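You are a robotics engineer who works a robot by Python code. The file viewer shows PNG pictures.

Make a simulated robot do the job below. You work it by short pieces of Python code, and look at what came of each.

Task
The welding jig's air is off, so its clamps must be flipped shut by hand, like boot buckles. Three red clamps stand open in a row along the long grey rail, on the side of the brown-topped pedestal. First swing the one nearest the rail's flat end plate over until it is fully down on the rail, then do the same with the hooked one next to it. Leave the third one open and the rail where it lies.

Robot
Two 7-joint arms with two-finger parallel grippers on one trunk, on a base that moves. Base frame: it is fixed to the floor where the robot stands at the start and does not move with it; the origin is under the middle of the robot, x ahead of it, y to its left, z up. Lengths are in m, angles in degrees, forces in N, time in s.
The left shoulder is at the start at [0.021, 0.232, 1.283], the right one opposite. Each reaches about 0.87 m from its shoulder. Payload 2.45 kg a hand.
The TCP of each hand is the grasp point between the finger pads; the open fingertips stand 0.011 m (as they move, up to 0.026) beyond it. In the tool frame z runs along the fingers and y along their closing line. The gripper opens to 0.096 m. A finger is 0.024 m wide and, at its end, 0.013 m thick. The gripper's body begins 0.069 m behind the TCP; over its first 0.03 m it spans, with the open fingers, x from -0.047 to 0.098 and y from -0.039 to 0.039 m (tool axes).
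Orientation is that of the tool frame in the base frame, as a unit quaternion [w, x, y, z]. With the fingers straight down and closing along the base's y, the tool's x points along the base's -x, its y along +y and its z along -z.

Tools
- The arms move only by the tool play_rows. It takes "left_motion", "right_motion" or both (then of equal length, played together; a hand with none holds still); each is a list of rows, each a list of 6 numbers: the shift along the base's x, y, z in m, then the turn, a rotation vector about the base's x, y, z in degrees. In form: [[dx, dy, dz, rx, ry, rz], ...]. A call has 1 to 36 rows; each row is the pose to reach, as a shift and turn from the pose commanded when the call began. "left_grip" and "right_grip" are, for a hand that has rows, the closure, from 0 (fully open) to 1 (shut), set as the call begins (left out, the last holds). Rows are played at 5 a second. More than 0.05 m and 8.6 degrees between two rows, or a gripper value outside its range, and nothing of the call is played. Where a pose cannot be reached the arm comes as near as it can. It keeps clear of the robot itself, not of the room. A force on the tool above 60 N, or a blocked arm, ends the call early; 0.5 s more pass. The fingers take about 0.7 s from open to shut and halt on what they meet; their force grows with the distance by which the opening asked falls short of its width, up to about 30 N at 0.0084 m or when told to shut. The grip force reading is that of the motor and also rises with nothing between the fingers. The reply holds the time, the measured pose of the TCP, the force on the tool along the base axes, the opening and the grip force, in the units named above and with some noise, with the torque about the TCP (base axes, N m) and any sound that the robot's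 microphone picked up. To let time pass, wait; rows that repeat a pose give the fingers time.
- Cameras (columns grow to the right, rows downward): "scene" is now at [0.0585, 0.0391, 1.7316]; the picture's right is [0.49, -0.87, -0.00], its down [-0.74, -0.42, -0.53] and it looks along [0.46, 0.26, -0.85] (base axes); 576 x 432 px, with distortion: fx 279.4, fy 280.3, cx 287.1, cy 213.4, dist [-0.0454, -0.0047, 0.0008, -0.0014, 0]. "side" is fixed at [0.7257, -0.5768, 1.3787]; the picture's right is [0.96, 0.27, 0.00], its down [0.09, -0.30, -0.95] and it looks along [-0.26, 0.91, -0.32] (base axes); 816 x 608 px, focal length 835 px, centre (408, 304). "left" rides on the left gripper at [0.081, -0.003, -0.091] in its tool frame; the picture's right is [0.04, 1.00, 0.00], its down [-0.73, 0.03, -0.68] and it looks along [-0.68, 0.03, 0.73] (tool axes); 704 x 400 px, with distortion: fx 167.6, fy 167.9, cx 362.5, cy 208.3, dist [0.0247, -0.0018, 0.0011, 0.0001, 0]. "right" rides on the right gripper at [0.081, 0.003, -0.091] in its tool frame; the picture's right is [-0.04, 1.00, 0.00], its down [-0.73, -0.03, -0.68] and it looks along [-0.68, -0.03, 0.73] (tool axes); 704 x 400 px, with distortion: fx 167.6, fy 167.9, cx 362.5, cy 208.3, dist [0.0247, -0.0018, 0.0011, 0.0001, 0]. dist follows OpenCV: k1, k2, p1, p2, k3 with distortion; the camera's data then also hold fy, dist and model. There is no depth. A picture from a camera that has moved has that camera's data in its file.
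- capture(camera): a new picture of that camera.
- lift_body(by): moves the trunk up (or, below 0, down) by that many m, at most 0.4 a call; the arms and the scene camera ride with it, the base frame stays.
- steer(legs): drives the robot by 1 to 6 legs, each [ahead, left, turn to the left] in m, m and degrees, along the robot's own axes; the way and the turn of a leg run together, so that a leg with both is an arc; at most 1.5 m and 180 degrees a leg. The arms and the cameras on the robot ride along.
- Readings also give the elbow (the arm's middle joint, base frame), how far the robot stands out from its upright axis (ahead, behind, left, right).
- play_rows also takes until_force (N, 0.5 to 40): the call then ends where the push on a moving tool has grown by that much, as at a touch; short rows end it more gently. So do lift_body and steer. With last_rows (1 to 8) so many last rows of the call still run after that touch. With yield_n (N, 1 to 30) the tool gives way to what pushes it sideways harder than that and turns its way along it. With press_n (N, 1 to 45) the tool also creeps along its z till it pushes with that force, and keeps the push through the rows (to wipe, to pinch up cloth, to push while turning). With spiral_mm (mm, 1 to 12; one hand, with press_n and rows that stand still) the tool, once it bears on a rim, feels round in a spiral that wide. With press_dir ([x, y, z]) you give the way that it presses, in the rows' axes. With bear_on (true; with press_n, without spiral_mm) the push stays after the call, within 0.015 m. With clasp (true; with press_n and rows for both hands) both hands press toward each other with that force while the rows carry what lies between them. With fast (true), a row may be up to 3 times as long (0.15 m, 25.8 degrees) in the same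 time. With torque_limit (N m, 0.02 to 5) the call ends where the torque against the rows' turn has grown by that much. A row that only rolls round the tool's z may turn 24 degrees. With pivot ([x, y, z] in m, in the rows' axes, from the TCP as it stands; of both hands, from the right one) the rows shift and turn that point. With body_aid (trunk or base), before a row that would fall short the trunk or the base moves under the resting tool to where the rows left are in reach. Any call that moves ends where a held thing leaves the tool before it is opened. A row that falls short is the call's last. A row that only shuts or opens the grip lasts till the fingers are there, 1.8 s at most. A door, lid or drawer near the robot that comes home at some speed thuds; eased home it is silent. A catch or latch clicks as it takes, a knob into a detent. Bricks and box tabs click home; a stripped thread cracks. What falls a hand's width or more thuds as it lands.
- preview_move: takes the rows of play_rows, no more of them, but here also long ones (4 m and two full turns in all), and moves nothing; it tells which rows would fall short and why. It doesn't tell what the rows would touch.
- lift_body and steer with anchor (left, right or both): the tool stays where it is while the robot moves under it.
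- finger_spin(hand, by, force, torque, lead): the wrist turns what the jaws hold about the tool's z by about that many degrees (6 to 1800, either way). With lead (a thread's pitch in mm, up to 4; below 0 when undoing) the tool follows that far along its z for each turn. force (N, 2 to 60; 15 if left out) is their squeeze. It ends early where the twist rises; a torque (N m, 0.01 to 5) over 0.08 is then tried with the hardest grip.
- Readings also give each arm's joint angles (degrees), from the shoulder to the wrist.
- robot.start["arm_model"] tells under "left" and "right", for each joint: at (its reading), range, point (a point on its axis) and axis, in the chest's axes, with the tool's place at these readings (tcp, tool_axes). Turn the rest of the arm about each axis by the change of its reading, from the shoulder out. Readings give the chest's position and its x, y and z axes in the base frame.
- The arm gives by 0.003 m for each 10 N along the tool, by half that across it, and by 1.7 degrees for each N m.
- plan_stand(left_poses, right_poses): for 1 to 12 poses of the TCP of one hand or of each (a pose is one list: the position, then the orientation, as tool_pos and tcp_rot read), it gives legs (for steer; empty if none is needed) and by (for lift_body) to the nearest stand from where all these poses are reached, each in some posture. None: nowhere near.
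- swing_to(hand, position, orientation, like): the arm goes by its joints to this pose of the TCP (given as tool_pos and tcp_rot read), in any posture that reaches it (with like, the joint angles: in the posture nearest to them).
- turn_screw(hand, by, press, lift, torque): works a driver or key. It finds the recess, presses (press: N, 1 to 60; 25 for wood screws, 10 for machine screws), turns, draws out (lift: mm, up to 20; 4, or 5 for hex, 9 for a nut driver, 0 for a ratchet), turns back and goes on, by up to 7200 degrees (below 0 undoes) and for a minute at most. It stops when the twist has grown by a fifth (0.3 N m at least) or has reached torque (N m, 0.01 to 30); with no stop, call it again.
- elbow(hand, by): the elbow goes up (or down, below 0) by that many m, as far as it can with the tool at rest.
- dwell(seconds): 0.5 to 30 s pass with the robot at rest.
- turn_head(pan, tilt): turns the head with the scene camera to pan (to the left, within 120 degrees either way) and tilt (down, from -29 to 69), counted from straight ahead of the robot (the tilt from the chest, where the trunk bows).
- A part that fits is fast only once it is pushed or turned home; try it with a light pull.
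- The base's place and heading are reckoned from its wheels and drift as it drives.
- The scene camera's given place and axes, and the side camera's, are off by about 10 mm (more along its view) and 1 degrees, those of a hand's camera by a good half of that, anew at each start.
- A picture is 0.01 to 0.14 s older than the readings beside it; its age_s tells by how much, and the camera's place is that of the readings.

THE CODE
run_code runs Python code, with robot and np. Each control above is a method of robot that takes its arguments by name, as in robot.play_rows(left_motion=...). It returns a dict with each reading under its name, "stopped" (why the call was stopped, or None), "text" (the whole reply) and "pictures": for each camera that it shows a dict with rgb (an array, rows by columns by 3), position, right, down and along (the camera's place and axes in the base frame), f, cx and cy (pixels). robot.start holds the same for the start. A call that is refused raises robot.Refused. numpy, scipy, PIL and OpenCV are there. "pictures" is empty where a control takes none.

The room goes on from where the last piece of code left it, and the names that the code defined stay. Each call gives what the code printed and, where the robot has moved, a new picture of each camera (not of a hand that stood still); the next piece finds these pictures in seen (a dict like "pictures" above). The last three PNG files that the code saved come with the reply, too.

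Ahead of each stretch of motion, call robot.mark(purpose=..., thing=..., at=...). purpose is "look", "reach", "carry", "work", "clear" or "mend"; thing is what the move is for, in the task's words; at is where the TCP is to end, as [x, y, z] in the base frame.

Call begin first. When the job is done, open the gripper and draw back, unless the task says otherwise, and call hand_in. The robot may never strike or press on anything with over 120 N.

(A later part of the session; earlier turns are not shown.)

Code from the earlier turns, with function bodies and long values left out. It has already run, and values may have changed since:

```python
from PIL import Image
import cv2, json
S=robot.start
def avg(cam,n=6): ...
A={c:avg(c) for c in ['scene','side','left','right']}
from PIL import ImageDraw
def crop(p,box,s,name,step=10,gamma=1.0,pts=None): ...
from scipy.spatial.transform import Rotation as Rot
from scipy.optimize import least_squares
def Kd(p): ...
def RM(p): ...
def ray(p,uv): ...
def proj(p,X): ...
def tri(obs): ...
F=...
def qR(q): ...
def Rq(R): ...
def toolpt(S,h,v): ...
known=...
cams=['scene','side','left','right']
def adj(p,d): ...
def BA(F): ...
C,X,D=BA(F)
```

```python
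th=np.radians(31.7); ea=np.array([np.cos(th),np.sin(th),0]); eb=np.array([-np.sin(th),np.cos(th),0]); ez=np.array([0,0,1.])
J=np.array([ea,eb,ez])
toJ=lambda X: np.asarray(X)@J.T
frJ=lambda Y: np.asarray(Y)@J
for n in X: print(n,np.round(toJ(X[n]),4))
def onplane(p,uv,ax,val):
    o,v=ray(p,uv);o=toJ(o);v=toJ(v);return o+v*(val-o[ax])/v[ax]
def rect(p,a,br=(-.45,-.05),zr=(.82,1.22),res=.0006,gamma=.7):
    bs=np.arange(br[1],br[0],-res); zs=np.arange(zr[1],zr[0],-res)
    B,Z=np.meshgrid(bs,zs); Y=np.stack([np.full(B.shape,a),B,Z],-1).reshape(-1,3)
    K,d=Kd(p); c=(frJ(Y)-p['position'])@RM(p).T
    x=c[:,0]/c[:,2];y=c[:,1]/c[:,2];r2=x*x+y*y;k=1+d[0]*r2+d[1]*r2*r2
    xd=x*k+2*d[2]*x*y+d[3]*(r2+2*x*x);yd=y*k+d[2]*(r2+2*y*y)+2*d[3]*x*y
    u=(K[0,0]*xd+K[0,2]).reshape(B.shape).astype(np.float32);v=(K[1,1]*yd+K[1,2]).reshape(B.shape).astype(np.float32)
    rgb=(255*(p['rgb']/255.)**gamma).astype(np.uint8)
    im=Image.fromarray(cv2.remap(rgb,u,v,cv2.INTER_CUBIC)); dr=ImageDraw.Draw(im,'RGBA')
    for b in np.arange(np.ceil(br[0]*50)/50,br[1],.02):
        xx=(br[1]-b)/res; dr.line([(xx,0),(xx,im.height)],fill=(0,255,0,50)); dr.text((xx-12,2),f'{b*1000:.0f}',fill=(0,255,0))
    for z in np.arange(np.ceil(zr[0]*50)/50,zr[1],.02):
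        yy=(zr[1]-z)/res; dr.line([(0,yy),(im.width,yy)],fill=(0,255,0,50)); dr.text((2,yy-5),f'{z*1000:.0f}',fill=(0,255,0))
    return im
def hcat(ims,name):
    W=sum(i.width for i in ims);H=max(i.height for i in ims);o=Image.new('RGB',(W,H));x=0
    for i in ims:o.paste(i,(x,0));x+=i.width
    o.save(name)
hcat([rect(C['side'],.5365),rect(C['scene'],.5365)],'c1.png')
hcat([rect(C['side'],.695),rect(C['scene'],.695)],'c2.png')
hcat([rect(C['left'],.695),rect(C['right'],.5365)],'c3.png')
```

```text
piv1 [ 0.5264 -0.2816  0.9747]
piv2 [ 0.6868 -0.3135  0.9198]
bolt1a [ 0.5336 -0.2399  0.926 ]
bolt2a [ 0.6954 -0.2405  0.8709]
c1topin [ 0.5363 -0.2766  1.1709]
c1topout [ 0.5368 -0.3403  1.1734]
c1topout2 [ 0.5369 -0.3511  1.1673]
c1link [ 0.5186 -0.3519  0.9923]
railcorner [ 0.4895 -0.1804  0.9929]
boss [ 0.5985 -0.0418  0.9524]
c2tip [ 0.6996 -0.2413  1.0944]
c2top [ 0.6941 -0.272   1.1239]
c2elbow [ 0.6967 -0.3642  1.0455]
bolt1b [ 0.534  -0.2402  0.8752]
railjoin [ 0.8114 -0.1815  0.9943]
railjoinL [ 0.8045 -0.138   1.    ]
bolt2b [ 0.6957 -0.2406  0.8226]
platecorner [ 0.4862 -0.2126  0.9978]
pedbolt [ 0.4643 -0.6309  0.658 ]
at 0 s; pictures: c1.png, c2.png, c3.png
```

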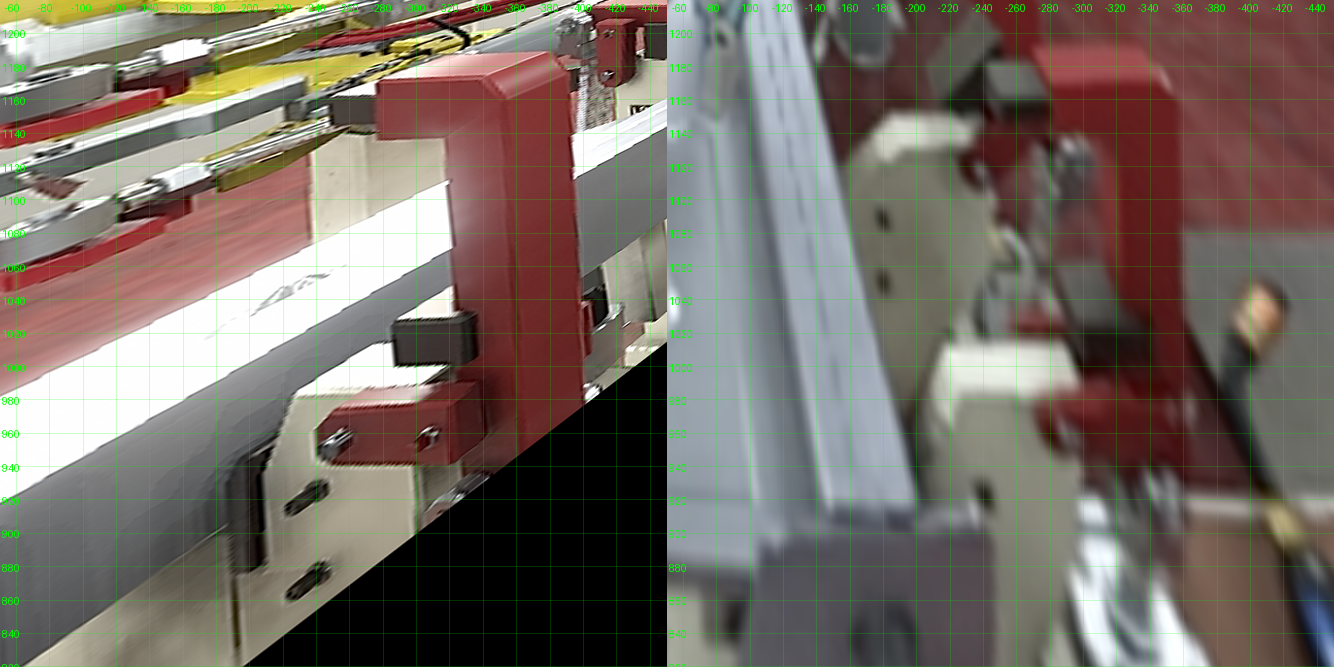

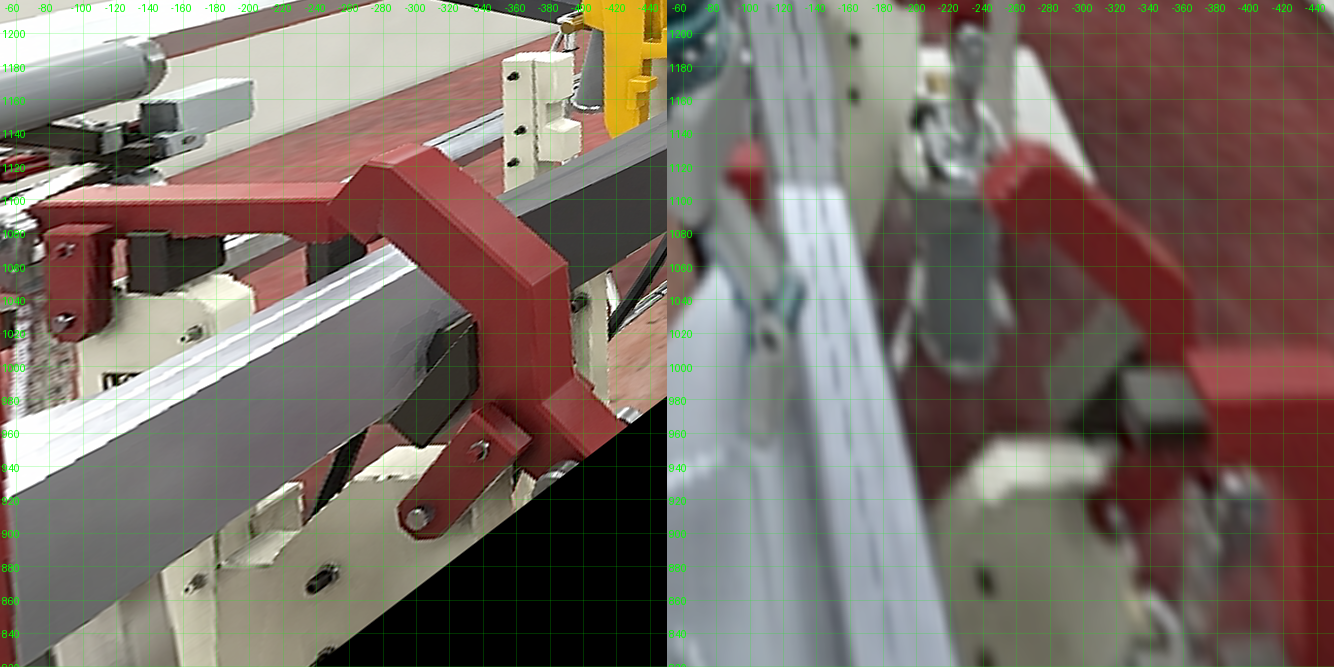

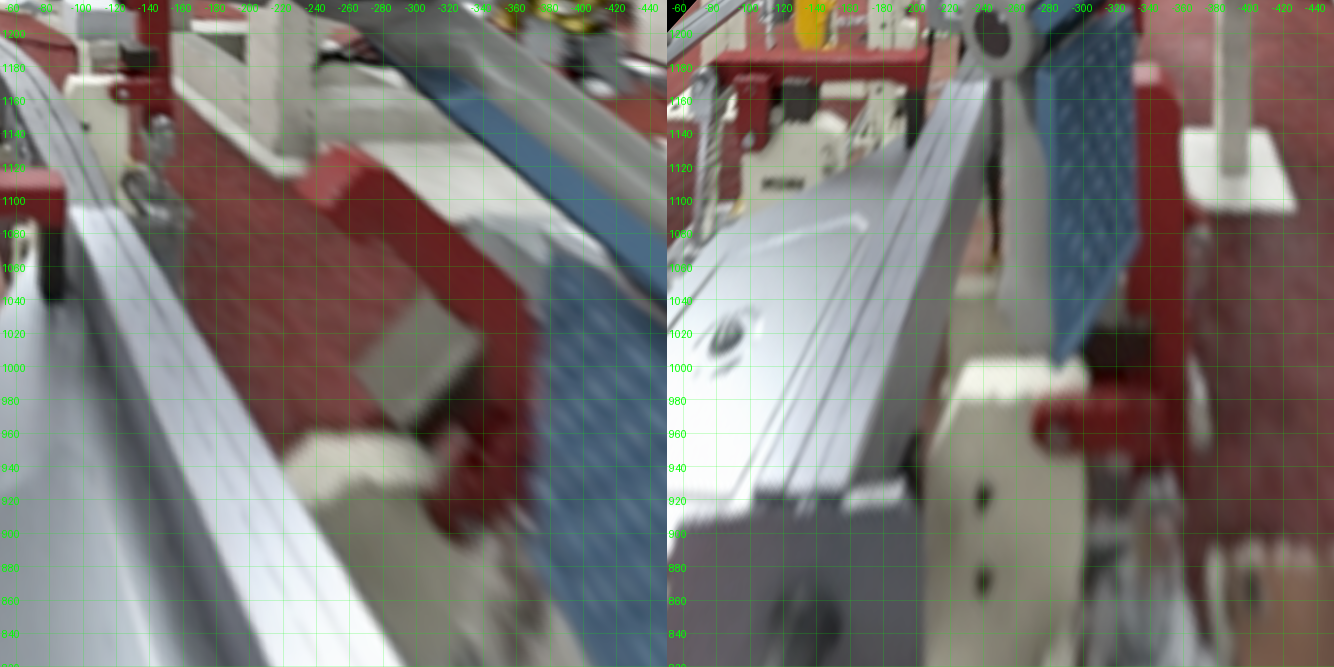

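```python
print('c1 far back',onplane(C['side'],(527.5,352),1,-.3525),'near back',onplane(C['side'],(507,352),0,.5365))
print('c1 far top',onplane(C['side'],(490.5,301.5),2,1.171))
print('c2 elbow',onplane(C['side'],(694.5,471.5),0,.695),onplane(C['side'],(713,469),1,-.366))
for n,o in {'pedplate corner':dict(scene=(343.5,321),right=(373,83.5)),'pedplate corner2':dict(scene=(425,317.5),right=(320,128)),
            'ped top nl':dict(scene=(386,273),right=(374,131)),'ped top nr':dict(scene=(446,270),right=(328,162)),
            'foot':dict(scene=(313,311),right=(403,72)),
            'box':dict(scene=(237,257),side=(308,423)),}.items():
    Xx,e=tri([(C[c],uv) for c,uv in o.items()]);print(n,np.round(Xx,3),np.round(toJ(Xx),3),e)
crop(A['scene'],(150,190,500,400),4,'c1.png',gamma=.7,step=20)
crop(A['right'],(250,0,680,150),3,'c2.png',gamma=.6,step=20)
crop(A['left'],(220,0,650,150),3,'c3.png',gamma=.6,step=20)
PV1=np.array([.547,-.2816,.9747]); PV2=np.array([.706,-.3135,.920])
def ori(phi,sgn=1):
    # phi: tool z tilted from down toward +b ; y = sgn*a
    p=np.radians(phi); z=np.sin(p)*eb-np.cos(p)*ez; y=sgn*ea; x=np.cross(y,z)
    return Rot.from_matrix(np.array([x,y,z]).T)
def swing(PV,G,ang):
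    r=np.array(G)-PV;t=np.radians(ang)
    return PV+np.array([r[0],r[1]*np.cos(t)+r[2]*np.sin(t),r[2]*np.cos(t)-r[1]*np.sin(t)])
G1=np.array([.547,-.335,1.153]);G2=np.array([.706,-.295,1.085])
for sgn in (1,-1):
  for f1,f2 in [(60,35),(45,25),(30,10)]:
    poses=[list(frJ(swing(PV1,G1,t)))+Rq(ori(f1-t,sgn)) for t in (0,44,88)]+[list(frJ(swing(PV2,G2,t)))+Rq(ori(f2-t,sgn)) for t in (0,45)]
    poses=[[float(v) for v in p] for p in poses]
    for h in ('left','right'):
        try: r=robot.plan_stand(**{h+'_poses':poses}); print(sgn,f1,f2,h,r['text'])
        except Exception as e: print(e)
```

```text
c1 far back [ 0.55249962 -0.3525      1.15810161] near back [ 0.5365     -0.35267736  1.15975101]
c1 far top [ 0.55385496 -0.27357575  1.171     ]
c2 elbow [ 0.695      -0.36746055  1.04835225] [ 0.71301881 -0.366       1.04716929]
pedplate corner [ 0.51  -0.082 -0.057] [ 0.39  -0.338 -0.057] [array([-0.1, -0.4]), array([-0.2, -0.3])]
pedplate corner2 [ 0.763 -0.508 -0.031] [ 0.382 -0.833 -0.031] [array([-1. , -1.3]), array([-1.1, -0.6])]
ped top nl [ 0.589 -0.115  0.639] [ 0.441 -0.407  0.639] [array([-0.1, -0.4]), array([-0.2, -0.3])]
ped top nr [ 0.715 -0.33   0.648] [ 0.435 -0.657  0.648] [array([-0., -0.]), array([-0., -0.])]
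foot [0.456 0.105 0.011] [ 0.443 -0.151  0.011] [array([-0., -0.]), array([-0., -0.])]
box [0.302 0.384 0.855] [0.459 0.168 0.855] [array([-0.3, -3.3]), array([-7.3,  4.1])]
1 60 35 left legs: [[0.3, -0.15, 0.0]]
by: 0.1
1 60 35 right legs: [[0.15, 0.075, 0.0], [0.0, 0.0, 30.0]]
by: 0.0
1 45 25 left legs: [[0.225, -0.15, 0.0]]
by: 0.0
1 45 25 right legs: [[0.15, 0.075, 0.0], [0.0, 0.0, 30.0]]
by: 0.0
1 30 10 left legs: [[0.225, -0.15, 0.0]]
by: 0.0
1 30 10 right legs: [[0.15, 0.075, 0.0], [0.0, 0.0, 30.0]]
by: 0.0
-1 60 35 left legs: [[0.3, -0.15, 0.0]]
by: 0.1
-1 60 35 right legs: [[0.15, 0.075, 0.0], [0.0, 0.0, 30.0]]
by: 0.0
-1 45 25 left legs: [[0.225, -0.15, 0.0]]
by: 0.0
-1 45 25 right legs: [[0.15, 0.075, 0.0], [0.0, 0.0, 30.0]]
by: 0.0
-1 30 10 left legs: [[0.225, -0.15, 0.0]]
by: 0.0
-1 30 10 right legs: [[0.15, 0.075, 0.0], [0.0, 0.0, 30.0]]
by: 0.0
at 0 s; pictures: scene, side, c1.png, c2.png, c3.png
```

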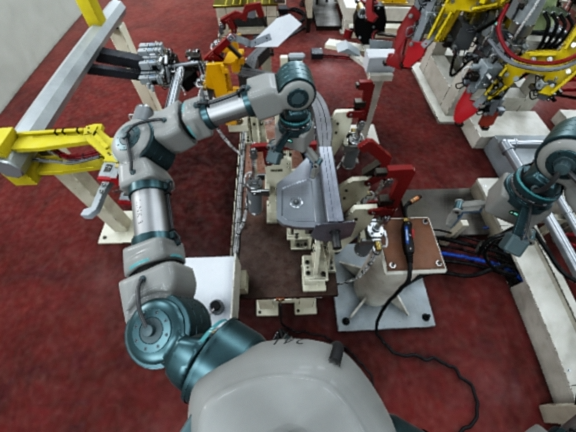

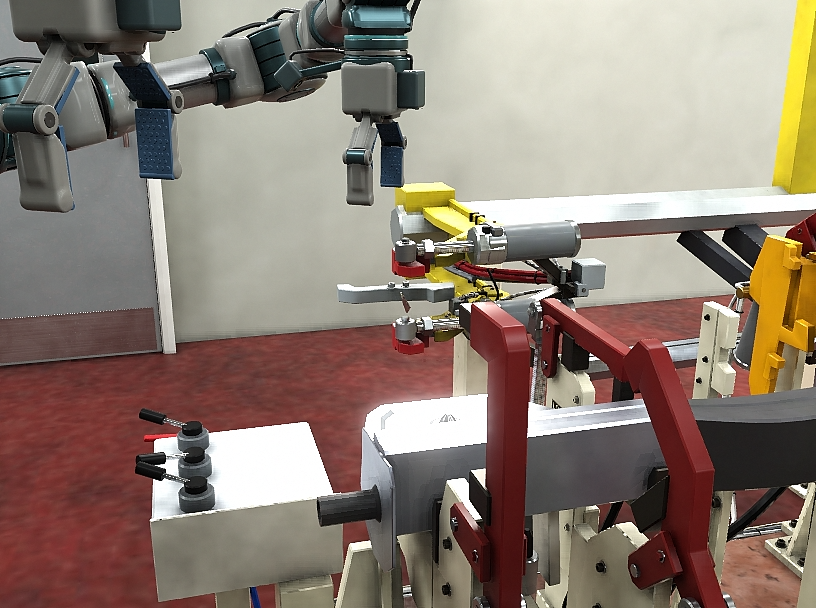

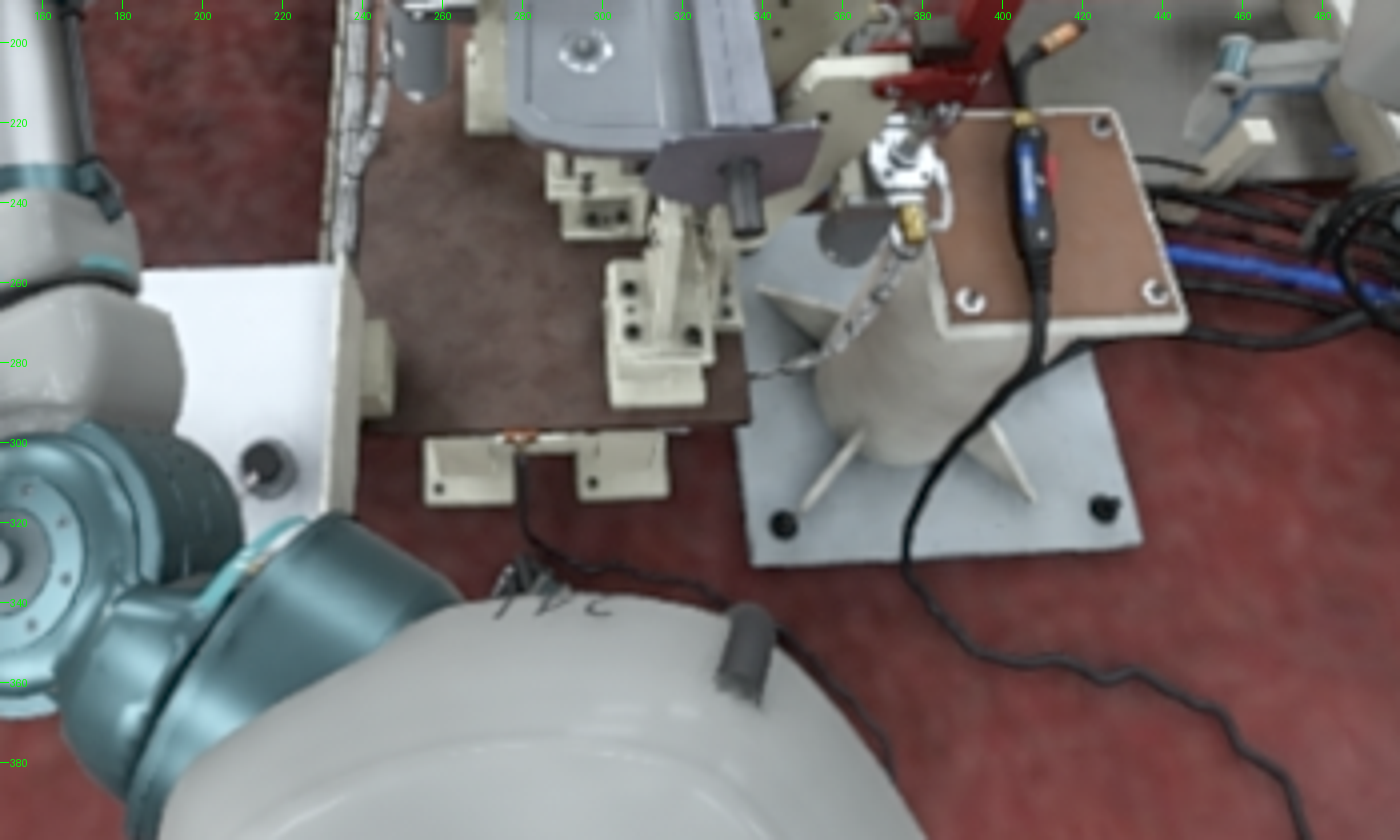

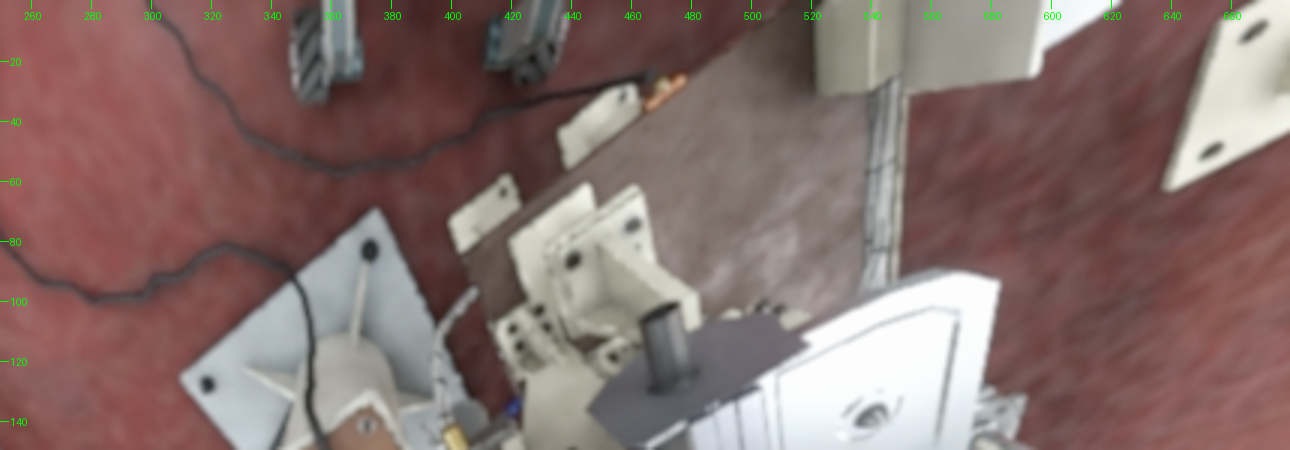

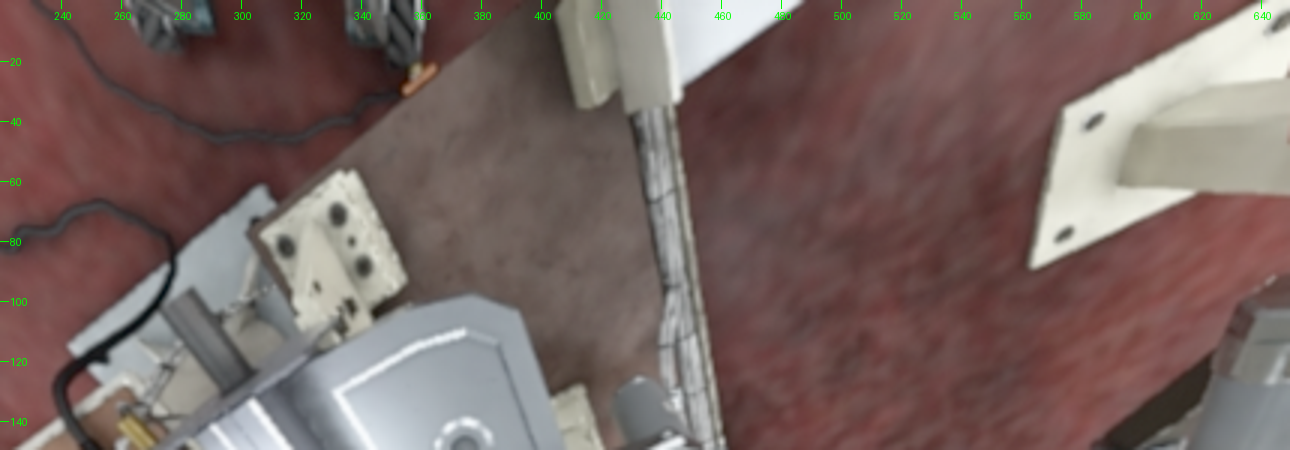

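```python
def floor(p,z=0.,xr=(-.2,.9),yr=(-.9,.6),res=.0018,gamma=.6):
    xs=np.arange(xr[1],xr[0],-res); ys=np.arange(yr[1],yr[0],-res)
    Yy,Xx=np.meshgrid(ys,xs); W=np.stack([Xx,Yy,np.full(Xx.shape,z)],-1).reshape(-1,3)
    K,d=Kd(p); c=(W-p['position'])@RM(p).T
    x=c[:,0]/c[:,2];y=c[:,1]/c[:,2];r2=x*x+y*y;k=1+d[0]*r2+d[1]*r2*r2
    xd=x*k+2*d[2]*x*y+d[3]*(r2+2*x*x);yd=y*k+d[2]*(r2+2*y*y)+2*d[3]*x*y
    u=(K[0,0]*xd+K[0,2]).reshape(Xx.shape).astype(np.float32);v=(K[1,1]*yd+K[1,2]).reshape(Xx.shape).astype(np.float32)
    rgb=(255*(p['rgb']/255.)**gamma).astype(np.uint8)
    im=Image.fromarray(cv2.remap(rgb,u,v,cv2.INTER_CUBIC)); dr=ImageDraw.Draw(im,'RGBA')
    for y in np.arange(yr[0],yr[1],.1):
        xx=(yr[1]-y)/res; dr.line([(xx,0),(xx,im.height)],fill=(0,255,0,60)); dr.text((xx-12,2),f'{y:.1f}',fill=(0,255,0))
    for x in np.arange(xr[0],xr[1],.1):
        yy=(xr[1]-x)/res; dr.line([(0,yy),(im.width,yy)],fill=(0,255,0,60)); dr.text((2,yy-5),f'{x:.1f}',fill=(0,255,0))
    return im
floor(C['scene']).save('c1.png'); floor(C['right']).save('c2.png'); floor(C['left']).save('c3.png')
for n,o in {'earthclamp':dict(scene=(279,298.5),right=(471,30),left=(359,26)),'tablecorner':dict(scene=(336.5,294),right=(404,84.5)),
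 'lever base':dict(scene=(216,306),side=(197,484)),'boxcorner':dict(scene=(233,255.5),side=(329,488),left=(446,28))}.items():
    Xx,e=tri([(C[c],uv) for c,uv in o.items()]);print(n,np.round(Xx,3),np.round(toJ(Xx),3),e)
```

```text
earthclamp [0.318 0.236 0.505] [0.394 0.034 0.505] [array([0.8, 0. ]), array([0. , 0.2]), array([ 0.9, -0.9])]
tablecorner [0.462 0.025 0.482] [ 0.406 -0.221  0.482] [array([0.1, 0.4]), array([0.3, 0.4])]
lever base [0.135 0.381 0.739] [0.315 0.253 0.739] [array([-0. , -0.1]), array([-0.2,  0.1])]
boxcorner [0.325 0.439 0.732] [0.508 0.203 0.732] [array([ 0.6, -0.2]), array([3.7, 0.1]), array([ 1.1, -4.6])]
at 0 s; pictures: c1.png, c2.png, c3.png
```

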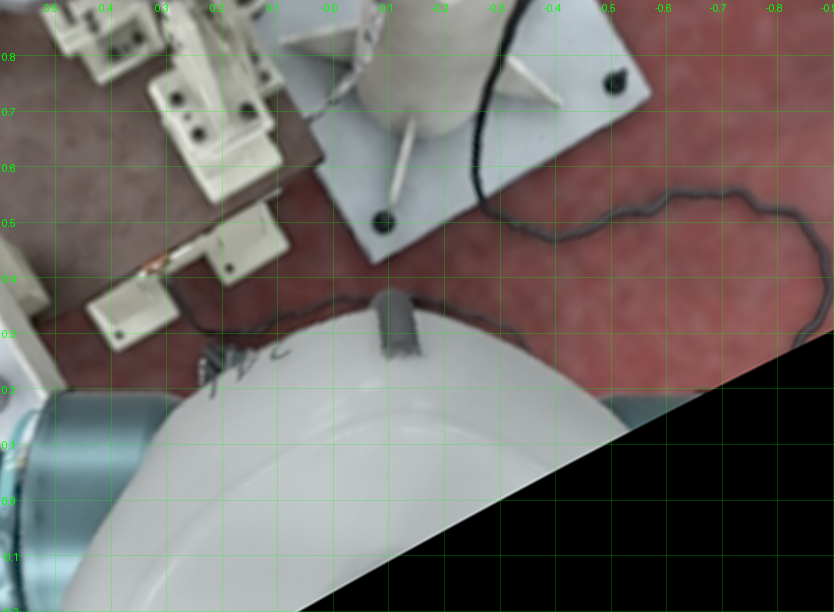

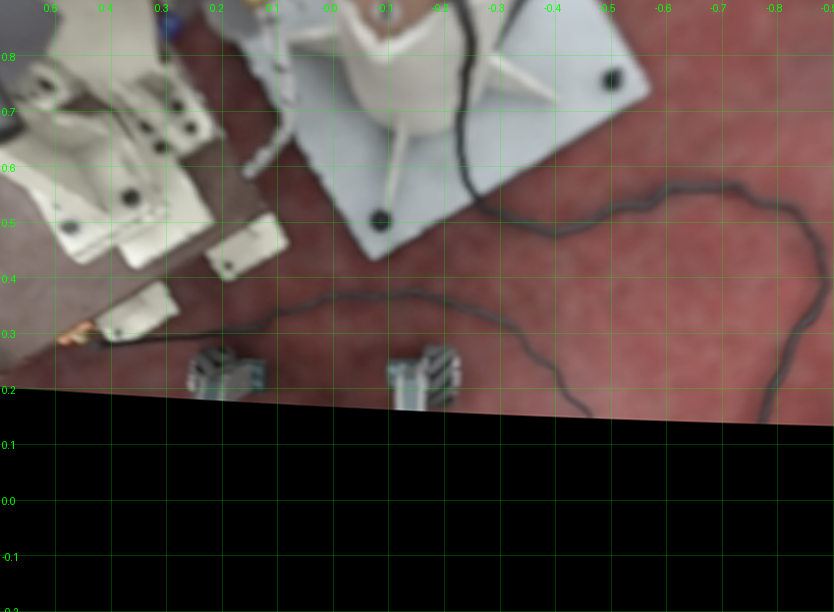

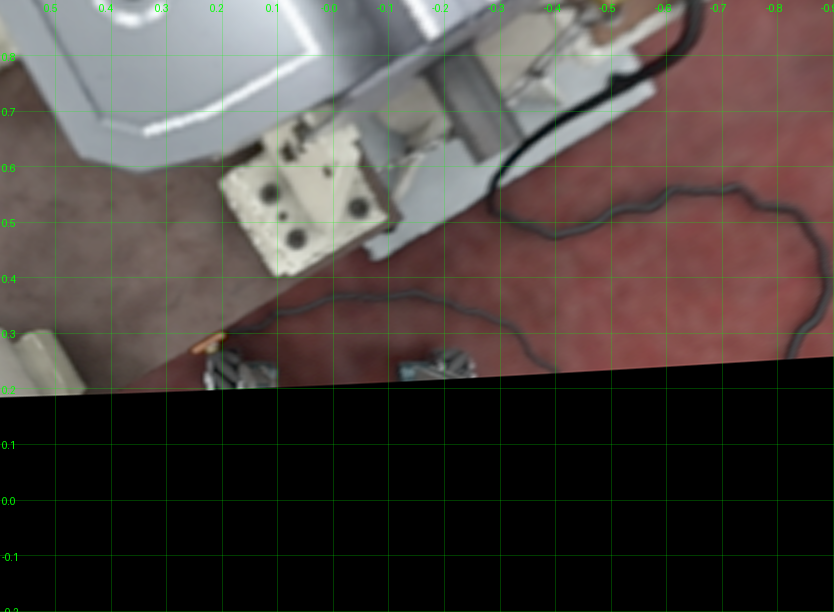

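```python
Xx,e=tri([(C['scene'],(314,141.5)),(C['left'],(380,237)),(C['right'],(530,220))]);print('opp clamp tip',toJ(Xx),e)
AM=S['arm_model']['left']
def fk(q,AM=AM):
    R=Rot.identity();t=np.zeros(3);pts=[]
    for i in range(7):
        p=np.array(AM['point'][i]);ax=np.array(AM['axis'][i]);ax/=np.linalg.norm(ax)
        pts.append(R.apply(p)+t)
        Ri=Rot.from_rotvec(ax*np.radians(q[i]-AM['at'][i]))
        t=R.apply(p-Ri.apply(p))+t;R=R*Ri
    return R.apply(AM['tcp'])+t,R*Rot.from_matrix(np.array(AM['tool_axes']).T),np.array(pts)
lo,hi=np.array(AM['range']).T
def ik(p,R,q0):
    def r(q):
        a,b,_=fk(q);return np.r_[(a-p)*1000,np.degrees((b*R.inv()).as_rotvec())*3,(q-q0)*.02]
    o=least_squares(r,np.clip(q0,lo+3.1,hi-3.1),bounds=(lo+3,hi-3));return o.x,np.linalg.norm(o.fun[:6])
cp=np.array(S['chest position']);cR=Rot.from_matrix(np.array(S['chest axes']).T)
PV1=np.array([.545,-.2816,.9747]); PV2=np.array([.704,-.3135,.920])
G1=np.array([.545,-.338,1.157]);G2=np.array([.704,-.292,1.106])
def path(f1,f2):
    L=[(G1-.07*toJ(ori(f1).apply([0,0,1])),f1)]
    L+=[(swing(PV1,G1,t),f1-t) for t in (0,22,44,66,88)]
    L+=[(np.array([.56,-.08,1.12]),f1-70),(np.array([.63,-.2,1.2]),-10),(G2-.07*toJ(ori(f2).apply([0,0,1])),f2)]
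    L+=[(swing(PV2,G2,t),f2-t) for t in (0,22,45)]
    return L
for turn in (-25,-35,-45):
  B=Rot.from_euler('z',turn,degrees=True)
  for f1,f2 in [(35,10)]:
    q=np.array(AM['at']);print('turn',turn,f1,f2)
    for Y,f in path(f1,f2):
        p=cR.inv().apply(B.inv().apply(frJ(Y))-cp);R=cR.inv()*B.inv()*ori(f)
        q,e=ik(p,R,q);el=toJ(B.apply(cR.apply(fk(q)[2][3])+cp))
        print(np.round(Y,3),f,np.round(q),round(e,1),np.round(el,2))
    p0=np.array(S['left_tool_pos']);R0=qR(S['left_tcp_rot'])
    rows=[[float(v) for v in np.r_[B.inv().apply(frJ(Y))-p0,np.degrees((B.inv()*ori(f)*R0.inv()).as_rotvec())]] for Y,f in path(f1,f2)]
    print(robot.preview_move(left_motion=rows)['text'])
```

```text
opp clamp tip [ 0.7829559  -0.11816848  1.04029964] [array([1. , 0.8]), array([1.4, 0.9]), array([ 0.3, -0.3])]
turn -25 35 10
[ 0.545 -0.378  1.214] 35 [ 110.    3. -144.   25.  130. -112.  -26.] 32.4 [ 0.39 -0.17  1.37]
[ 0.545 -0.338  1.157] 35 [ 106.    6. -144.   30.  130. -112.  -23.] 6.1 [ 0.41 -0.16  1.35]
[ 0.545 -0.266  1.165] 13 [ 128.   32. -141.   79.  126.  -85.   -7.] 0.0 [ 0.48 -0.01  1.45]
[ 0.545 -0.196  1.145] -9 [ 141.   59. -144.  107.  110.  -67.    1.] 0.0 [0.52 0.15 1.42]
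[ 0.545 -0.138  1.1  ] -31 [ 141.   93. -140.  123.   89.  -61.   -2.] 0.0 [0.5  0.28 1.27]
[ 0.545 -0.101  1.037] -53 [ 137.  120. -143.  124.   89.  -45.  -28.] 0.0 [0.41 0.35 1.15]
[ 0.56 -0.08  1.12] -35 [ 139.  109. -127.  125.   92.  -72.  -13.] 0.0 [0.46 0.33 1.21]
[ 0.63 -0.2   1.2 ] -10 [ 128.   62. -123.   88.  109.  -82.  -12.] 0.0 [0.54 0.14 1.38]
[ 0.704 -0.304  1.175] 10 [ 102.   19. -120.   11.  111. -101.  -44.] 9.5 [ 0.46 -0.12  1.33]
[ 0.704 -0.292  1.106] 10 [  95.   20. -120.   11.  112.  -97.  -44.] 0.1 [ 0.47 -0.12  1.3 ]
[ 0.704 -0.224  1.084] -12 [  92.   29. -111.    5.  121.  -97.  -58.] 55.0 [ 0.5  -0.08  1.28]
[ 0.704 -0.167  1.036] -35 [ 81.  41. -95.   5. 136. -94. -78.] 86.5 [ 0.53 -0.01  1.23]
left hand would fall short: row 1, 2, 9, 10 (row 1: joint 3, 6 at its end (1 is at the shoulder); short by 0.03 m and 9.0 degrees; another posture of the arm reaches the last pose; with body_aid the robot looks for a place from which the rows are in reach)
turn -35 35 10
[ 0.545 -0.378  1.214] 35 [ 116.   18. -144.   40.  129. -112.  -18.] 16.7 [ 0.43 -0.18  1.4 ]
[ 0.545 -0.338  1.157] 35 [ 114.   24. -144.   52.  128. -108.  -13.] 0.0 [ 0.45 -0.16  1.39]
[ 0.545 -0.266  1.165] 13 [ 135.   49. -143.   90.  119.  -88.    1.] 0.0 [ 0.52 -0.    1.43]
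[ 0.545 -0.196  1.145] -9 [ 147.   82. -140.  115.   98.  -84.    7.] 0.0 [0.55 0.15 1.33]
[ 0.545 -0.138  1.1  ] -31 [ 141.  117. -127.  129.   83.  -80.   -5.] 0.0 [0.49 0.26 1.17]
[ 0.545 -0.101  1.037] -53 [ 139.  144. -127.  128.   86.  -64.  -34.] 0.0 [0.36 0.31 1.07]
[ 0.56 -0.08  1.12] -35 [ 136.  127. -113.  129.   90.  -85.  -16.] 0.0 [0.44 0.3  1.14]
[ 0.63 -0.2   1.2 ] -10 [ 130.   80. -115.   96.   99.  -93.   -8.] 0.0 [0.56 0.14 1.33]
[ 0.704 -0.304  1.175] 10 [ 109.   44. -116.   40.  103. -101.  -30.] 0.0 [ 0.52 -0.08  1.36]
[ 0.704 -0.292  1.106] 10 [ 104.   49. -116.   49.  103.  -94.  -26.] 0.0 [ 0.54 -0.06  1.33]
[ 0.704 -0.224  1.084] -12 [ 108.   77. -112.   80.   99.  -75.  -21.] 0.0 [0.56 0.1  1.31]
[ 0.704 -0.167  1.036] -35 [ 108.   97. -118.   92.  108.  -49.  -36.] 0.0 [0.54 0.22 1.27]
left hand would fall short: row 1 (row 1: joint 3, 6 at its end (1 is at the shoulder); short by 0.011 m and 3.0 degrees; another posture of the arm reaches the last pose; with body_aid the robot looks for a place from which the rows are in reach)
turn -45 35 10
[ 0.545 -0.378  1.214] 35 [ 123.   35. -144.   56.  125. -112.  -10.] 10.1 [ 0.47 -0.18  1.42]
[ 0.545 -0.338  1.157] 35 [ 122.   42. -144.   68.  122. -108.   -4.] 0.0 [ 0.5  -0.15  1.4 ]
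[ 0.545 -0.266  1.165] 13 [ 143.   70. -141.  100.  107. -100.    8.] 0.0 [0.56 0.01 1.38]
[ 0.545 -0.196  1.145] -9 [ 146.  104. -124.  122.   89. -104.    8.] 0.0 [0.56 0.13 1.22]
[ 0.545 -0.138  1.1  ] -31 [ 142.  135. -113.  133.   81.  -95.  -11.] 0.0 [0.46 0.22 1.1 ]
[ 0.545 -0.101  1.037] -53 [  99.  144. -115.  129.  107.  -34.  -46.] 0.0 [0.39 0.33 1.23]
[ 0.56 -0.08  1.12] -35 [ 85. 139. -87. 131. 107. -54. -27.] 0.0 [0.42 0.32 1.31]
[ 0.63 -0.2   1.2 ] -10 [  90.   97.  -69.  103.   96. -100.   -7.] 0.0 [0.56 0.13 1.29]
[ 0.704 -0.304  1.175] 10 [  99.   65.  -85.   57.   82. -112.  -23.] 0.0 [ 0.56 -0.06  1.31]
[ 0.704 -0.292  1.106] 10 [  91.   69.  -86.   63.   85. -104.  -20.] 0.0 [ 0.57 -0.04  1.29]
[ 0.704 -0.224  1.084] -12 [ 91.  94. -90.  88.  94. -79. -20.] 0.0 [0.57 0.11 1.28]
[ 0.704 -0.167  1.036] -35 [  99.  113. -108.   96.  106.  -52.  -38.] 0.0 [0.53 0.21 1.26]
every row is in reach
at 0 s; pictures: scene, side
```

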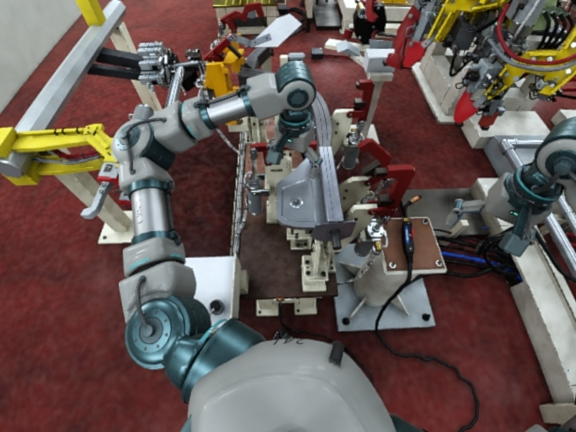

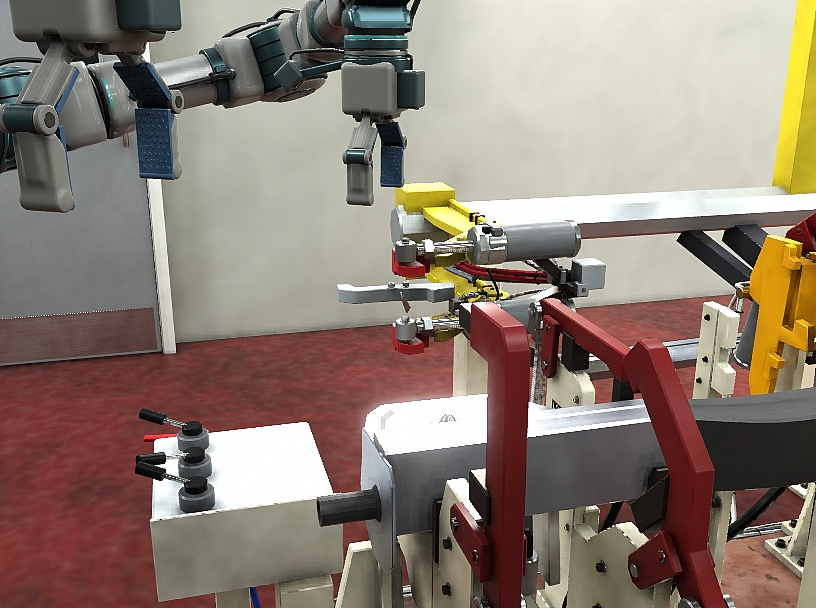

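```python
Xx,e=tri([(C['scene'],(88,213)),(C['side'],(343,291))]);print('gun handle',toJ(Xx),e)
Xx,e=tri([(C['scene'],(281.5,188)),(C['left'],(402,162.5)),(C['right'],(561.5,149))]);print('flange',toJ(Xx),e)
turn=-42
B=Rot.from_euler('z',turn,degrees=True)
rows=[[float(v) for v in np.r_[B.inv().apply(frJ(Y))-p0,np.degrees((B.inv()*ori(f)*R0.inv()).as_rotvec())]] for Y,f in path(32,10)]
t=robot.preview_move(left_motion=rows)['text'];print(t)
if 'every row' in t:
    robot.mark(purpose='reach',thing='red clamp nearest the end plate',at=[float(v) for v in B.apply(p0)])
    r=robot.steer(legs=[[0,0,turn]]);print(r['text'])
```

```text
gun handle [0.63884051 0.74004275 0.86547779] [array([0.1, 1.5]), array([ 2.2, -1.7])]
flange [0.65982107 0.00278688 0.94956475] [array([ 0.8, -0.3]), array([ 0.9, -0.2]), array([ 0.1, -0.7])]
every row is in reach
clock: 2.6
left_tool_pos: [0.5042, -0.1353, 1.2265]
left_tcp_rot: [-0.001, 0.372, 0.928, -0.001]
left_contact_force: [0.1, -1.0, 0.6]
left_wrist_torque: [0.01, -0.01, -0.01]
left_finger_gap: 0.0959
left_grip_force: 0.1
left_joint angles: [104.1, 51.0, -82.3, 103.1, 103.0, -105.5, 54.5]
left_elbow: [0.5148, 0.1758, 1.3414]
right_tool_pos: [0.2013, -0.4054, 1.2978]
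right_tcp_rot: [-0.002, 0.371, 0.929, 0.0]
right_contact_force: [-0.3, 0.1, 0.3]
right_wrist_torque: [-0.03, 0.0, 0.0]
right_finger_gap: 0.0961
right_grip_force: 0.0
right_joint angles: [107.5, 37.4, -73.8, 101.9, -69.9, 112.4, -109.5]
right_elbow: [-0.0716, -0.5035, 1.3784]
trunk travel left (down, up): [-0.45, 0.117]
robot x, y, heading: [0.003, 0.0002, -43.7]
stands out: [0.511, 0.306, 0.553, 0.49]
chest position: [0.0052, -0.0045, 1.2822]
chest axes: [[0.724, -0.6897, -0.0108], [0.6897, 0.7241, -0.0007], [0.0083, -0.007, 0.9999]]
head pan, tilt: [29.4, 57.7]
at 3 s; pictures: scene, right, left, side
```

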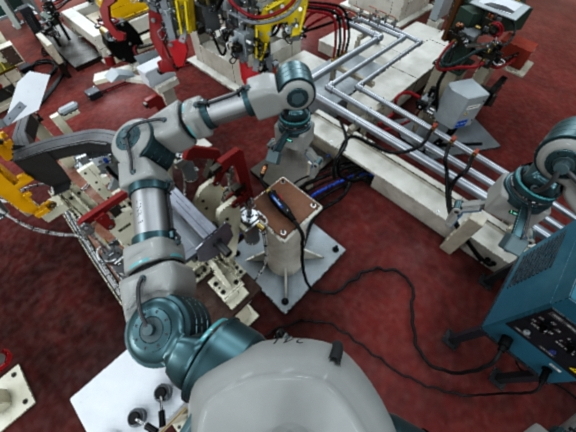

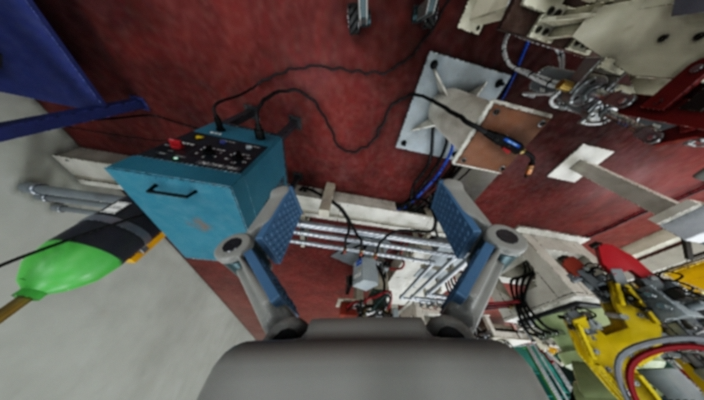

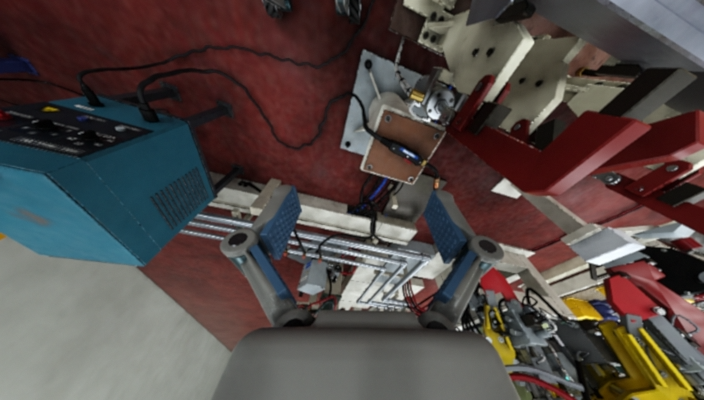

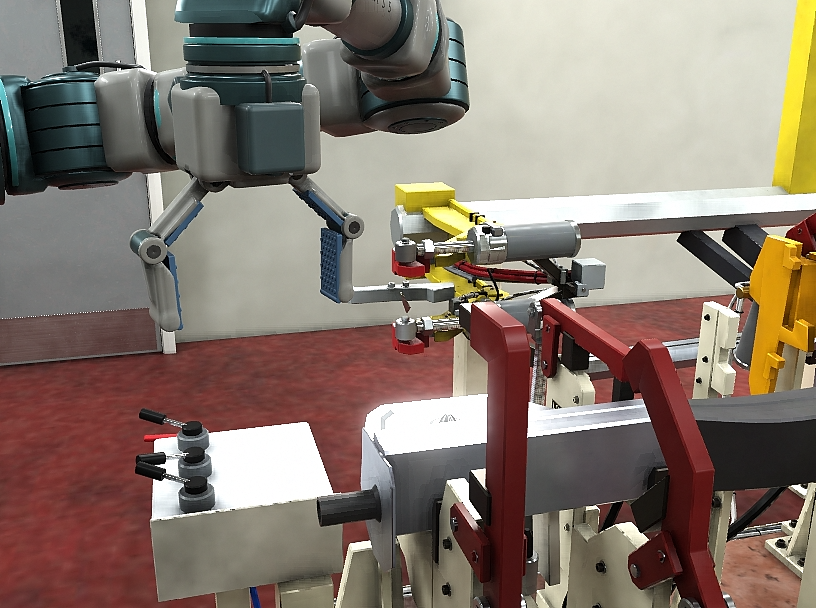

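```python
S1=r
A1={c:avg(c) for c in ['scene','side','left','right']}
print(A1['side']['position'],A1['side']['along'])
tips=np.array([toolpt(S1,'left',[sx*.011,sy*.048,.011]) for sx in(-1,1) for sy in (-1,1)])
print(proj(C['side'],tips))
crop(A1['side'],(120,170,400,350),4,'c1.png',gamma=.8,pts=proj(C['side'],tips))
names=['piv1','piv2','bolt1a','bolt1b','bolt2a','bolt2b','c1topin','c1topout','c1topout2','c2top','c2elbow','c2tip','pedbolt']
PP=np.array([X[n] for n in names])
print(dict(zip(names,np.round(proj(A1['left'],PP),1).tolist())))
crop(A1['left'],(400,0,704,240),4,'c2.png',gamma=.6,pts=proj(A1['left'],PP))
crop(A1['scene'],(170,130,330,270),7,'c3.png',gamma=.6,pts=proj(A1['scene'],PP))
```

```text
[ 0.7257 -0.5768  1.3787] [-0.2568  0.9135 -0.3157]
[[181.14418115 328.28678621]
 [333.86257642 303.16302025]
 [170.63222526 317.02430245]
 [319.16658318 293.70190059]]
{'piv1': [480.3, 81.4], 'piv2': [518.2, 122.6], 'bolt1a': [488.6, 48.4], 'bolt1b': [473.9, 49.1], 'bolt2a': [538.3, 79.6], 'bolt2b': [522.1, 77.2], 'c1topin': [633.9, 110.2], 'c1topout': [546.8, 182.2], 'c1topout2': [531.5, 187.3], 'c2top': [689.2, 141.0], 'c2elbow': [544.3, 174.8], 'c2tip': [698.8, 104.8], 'pedbolt': [369.3, 164.9]}
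at 3 s; pictures: c1.png, c2.png, c3.png
```

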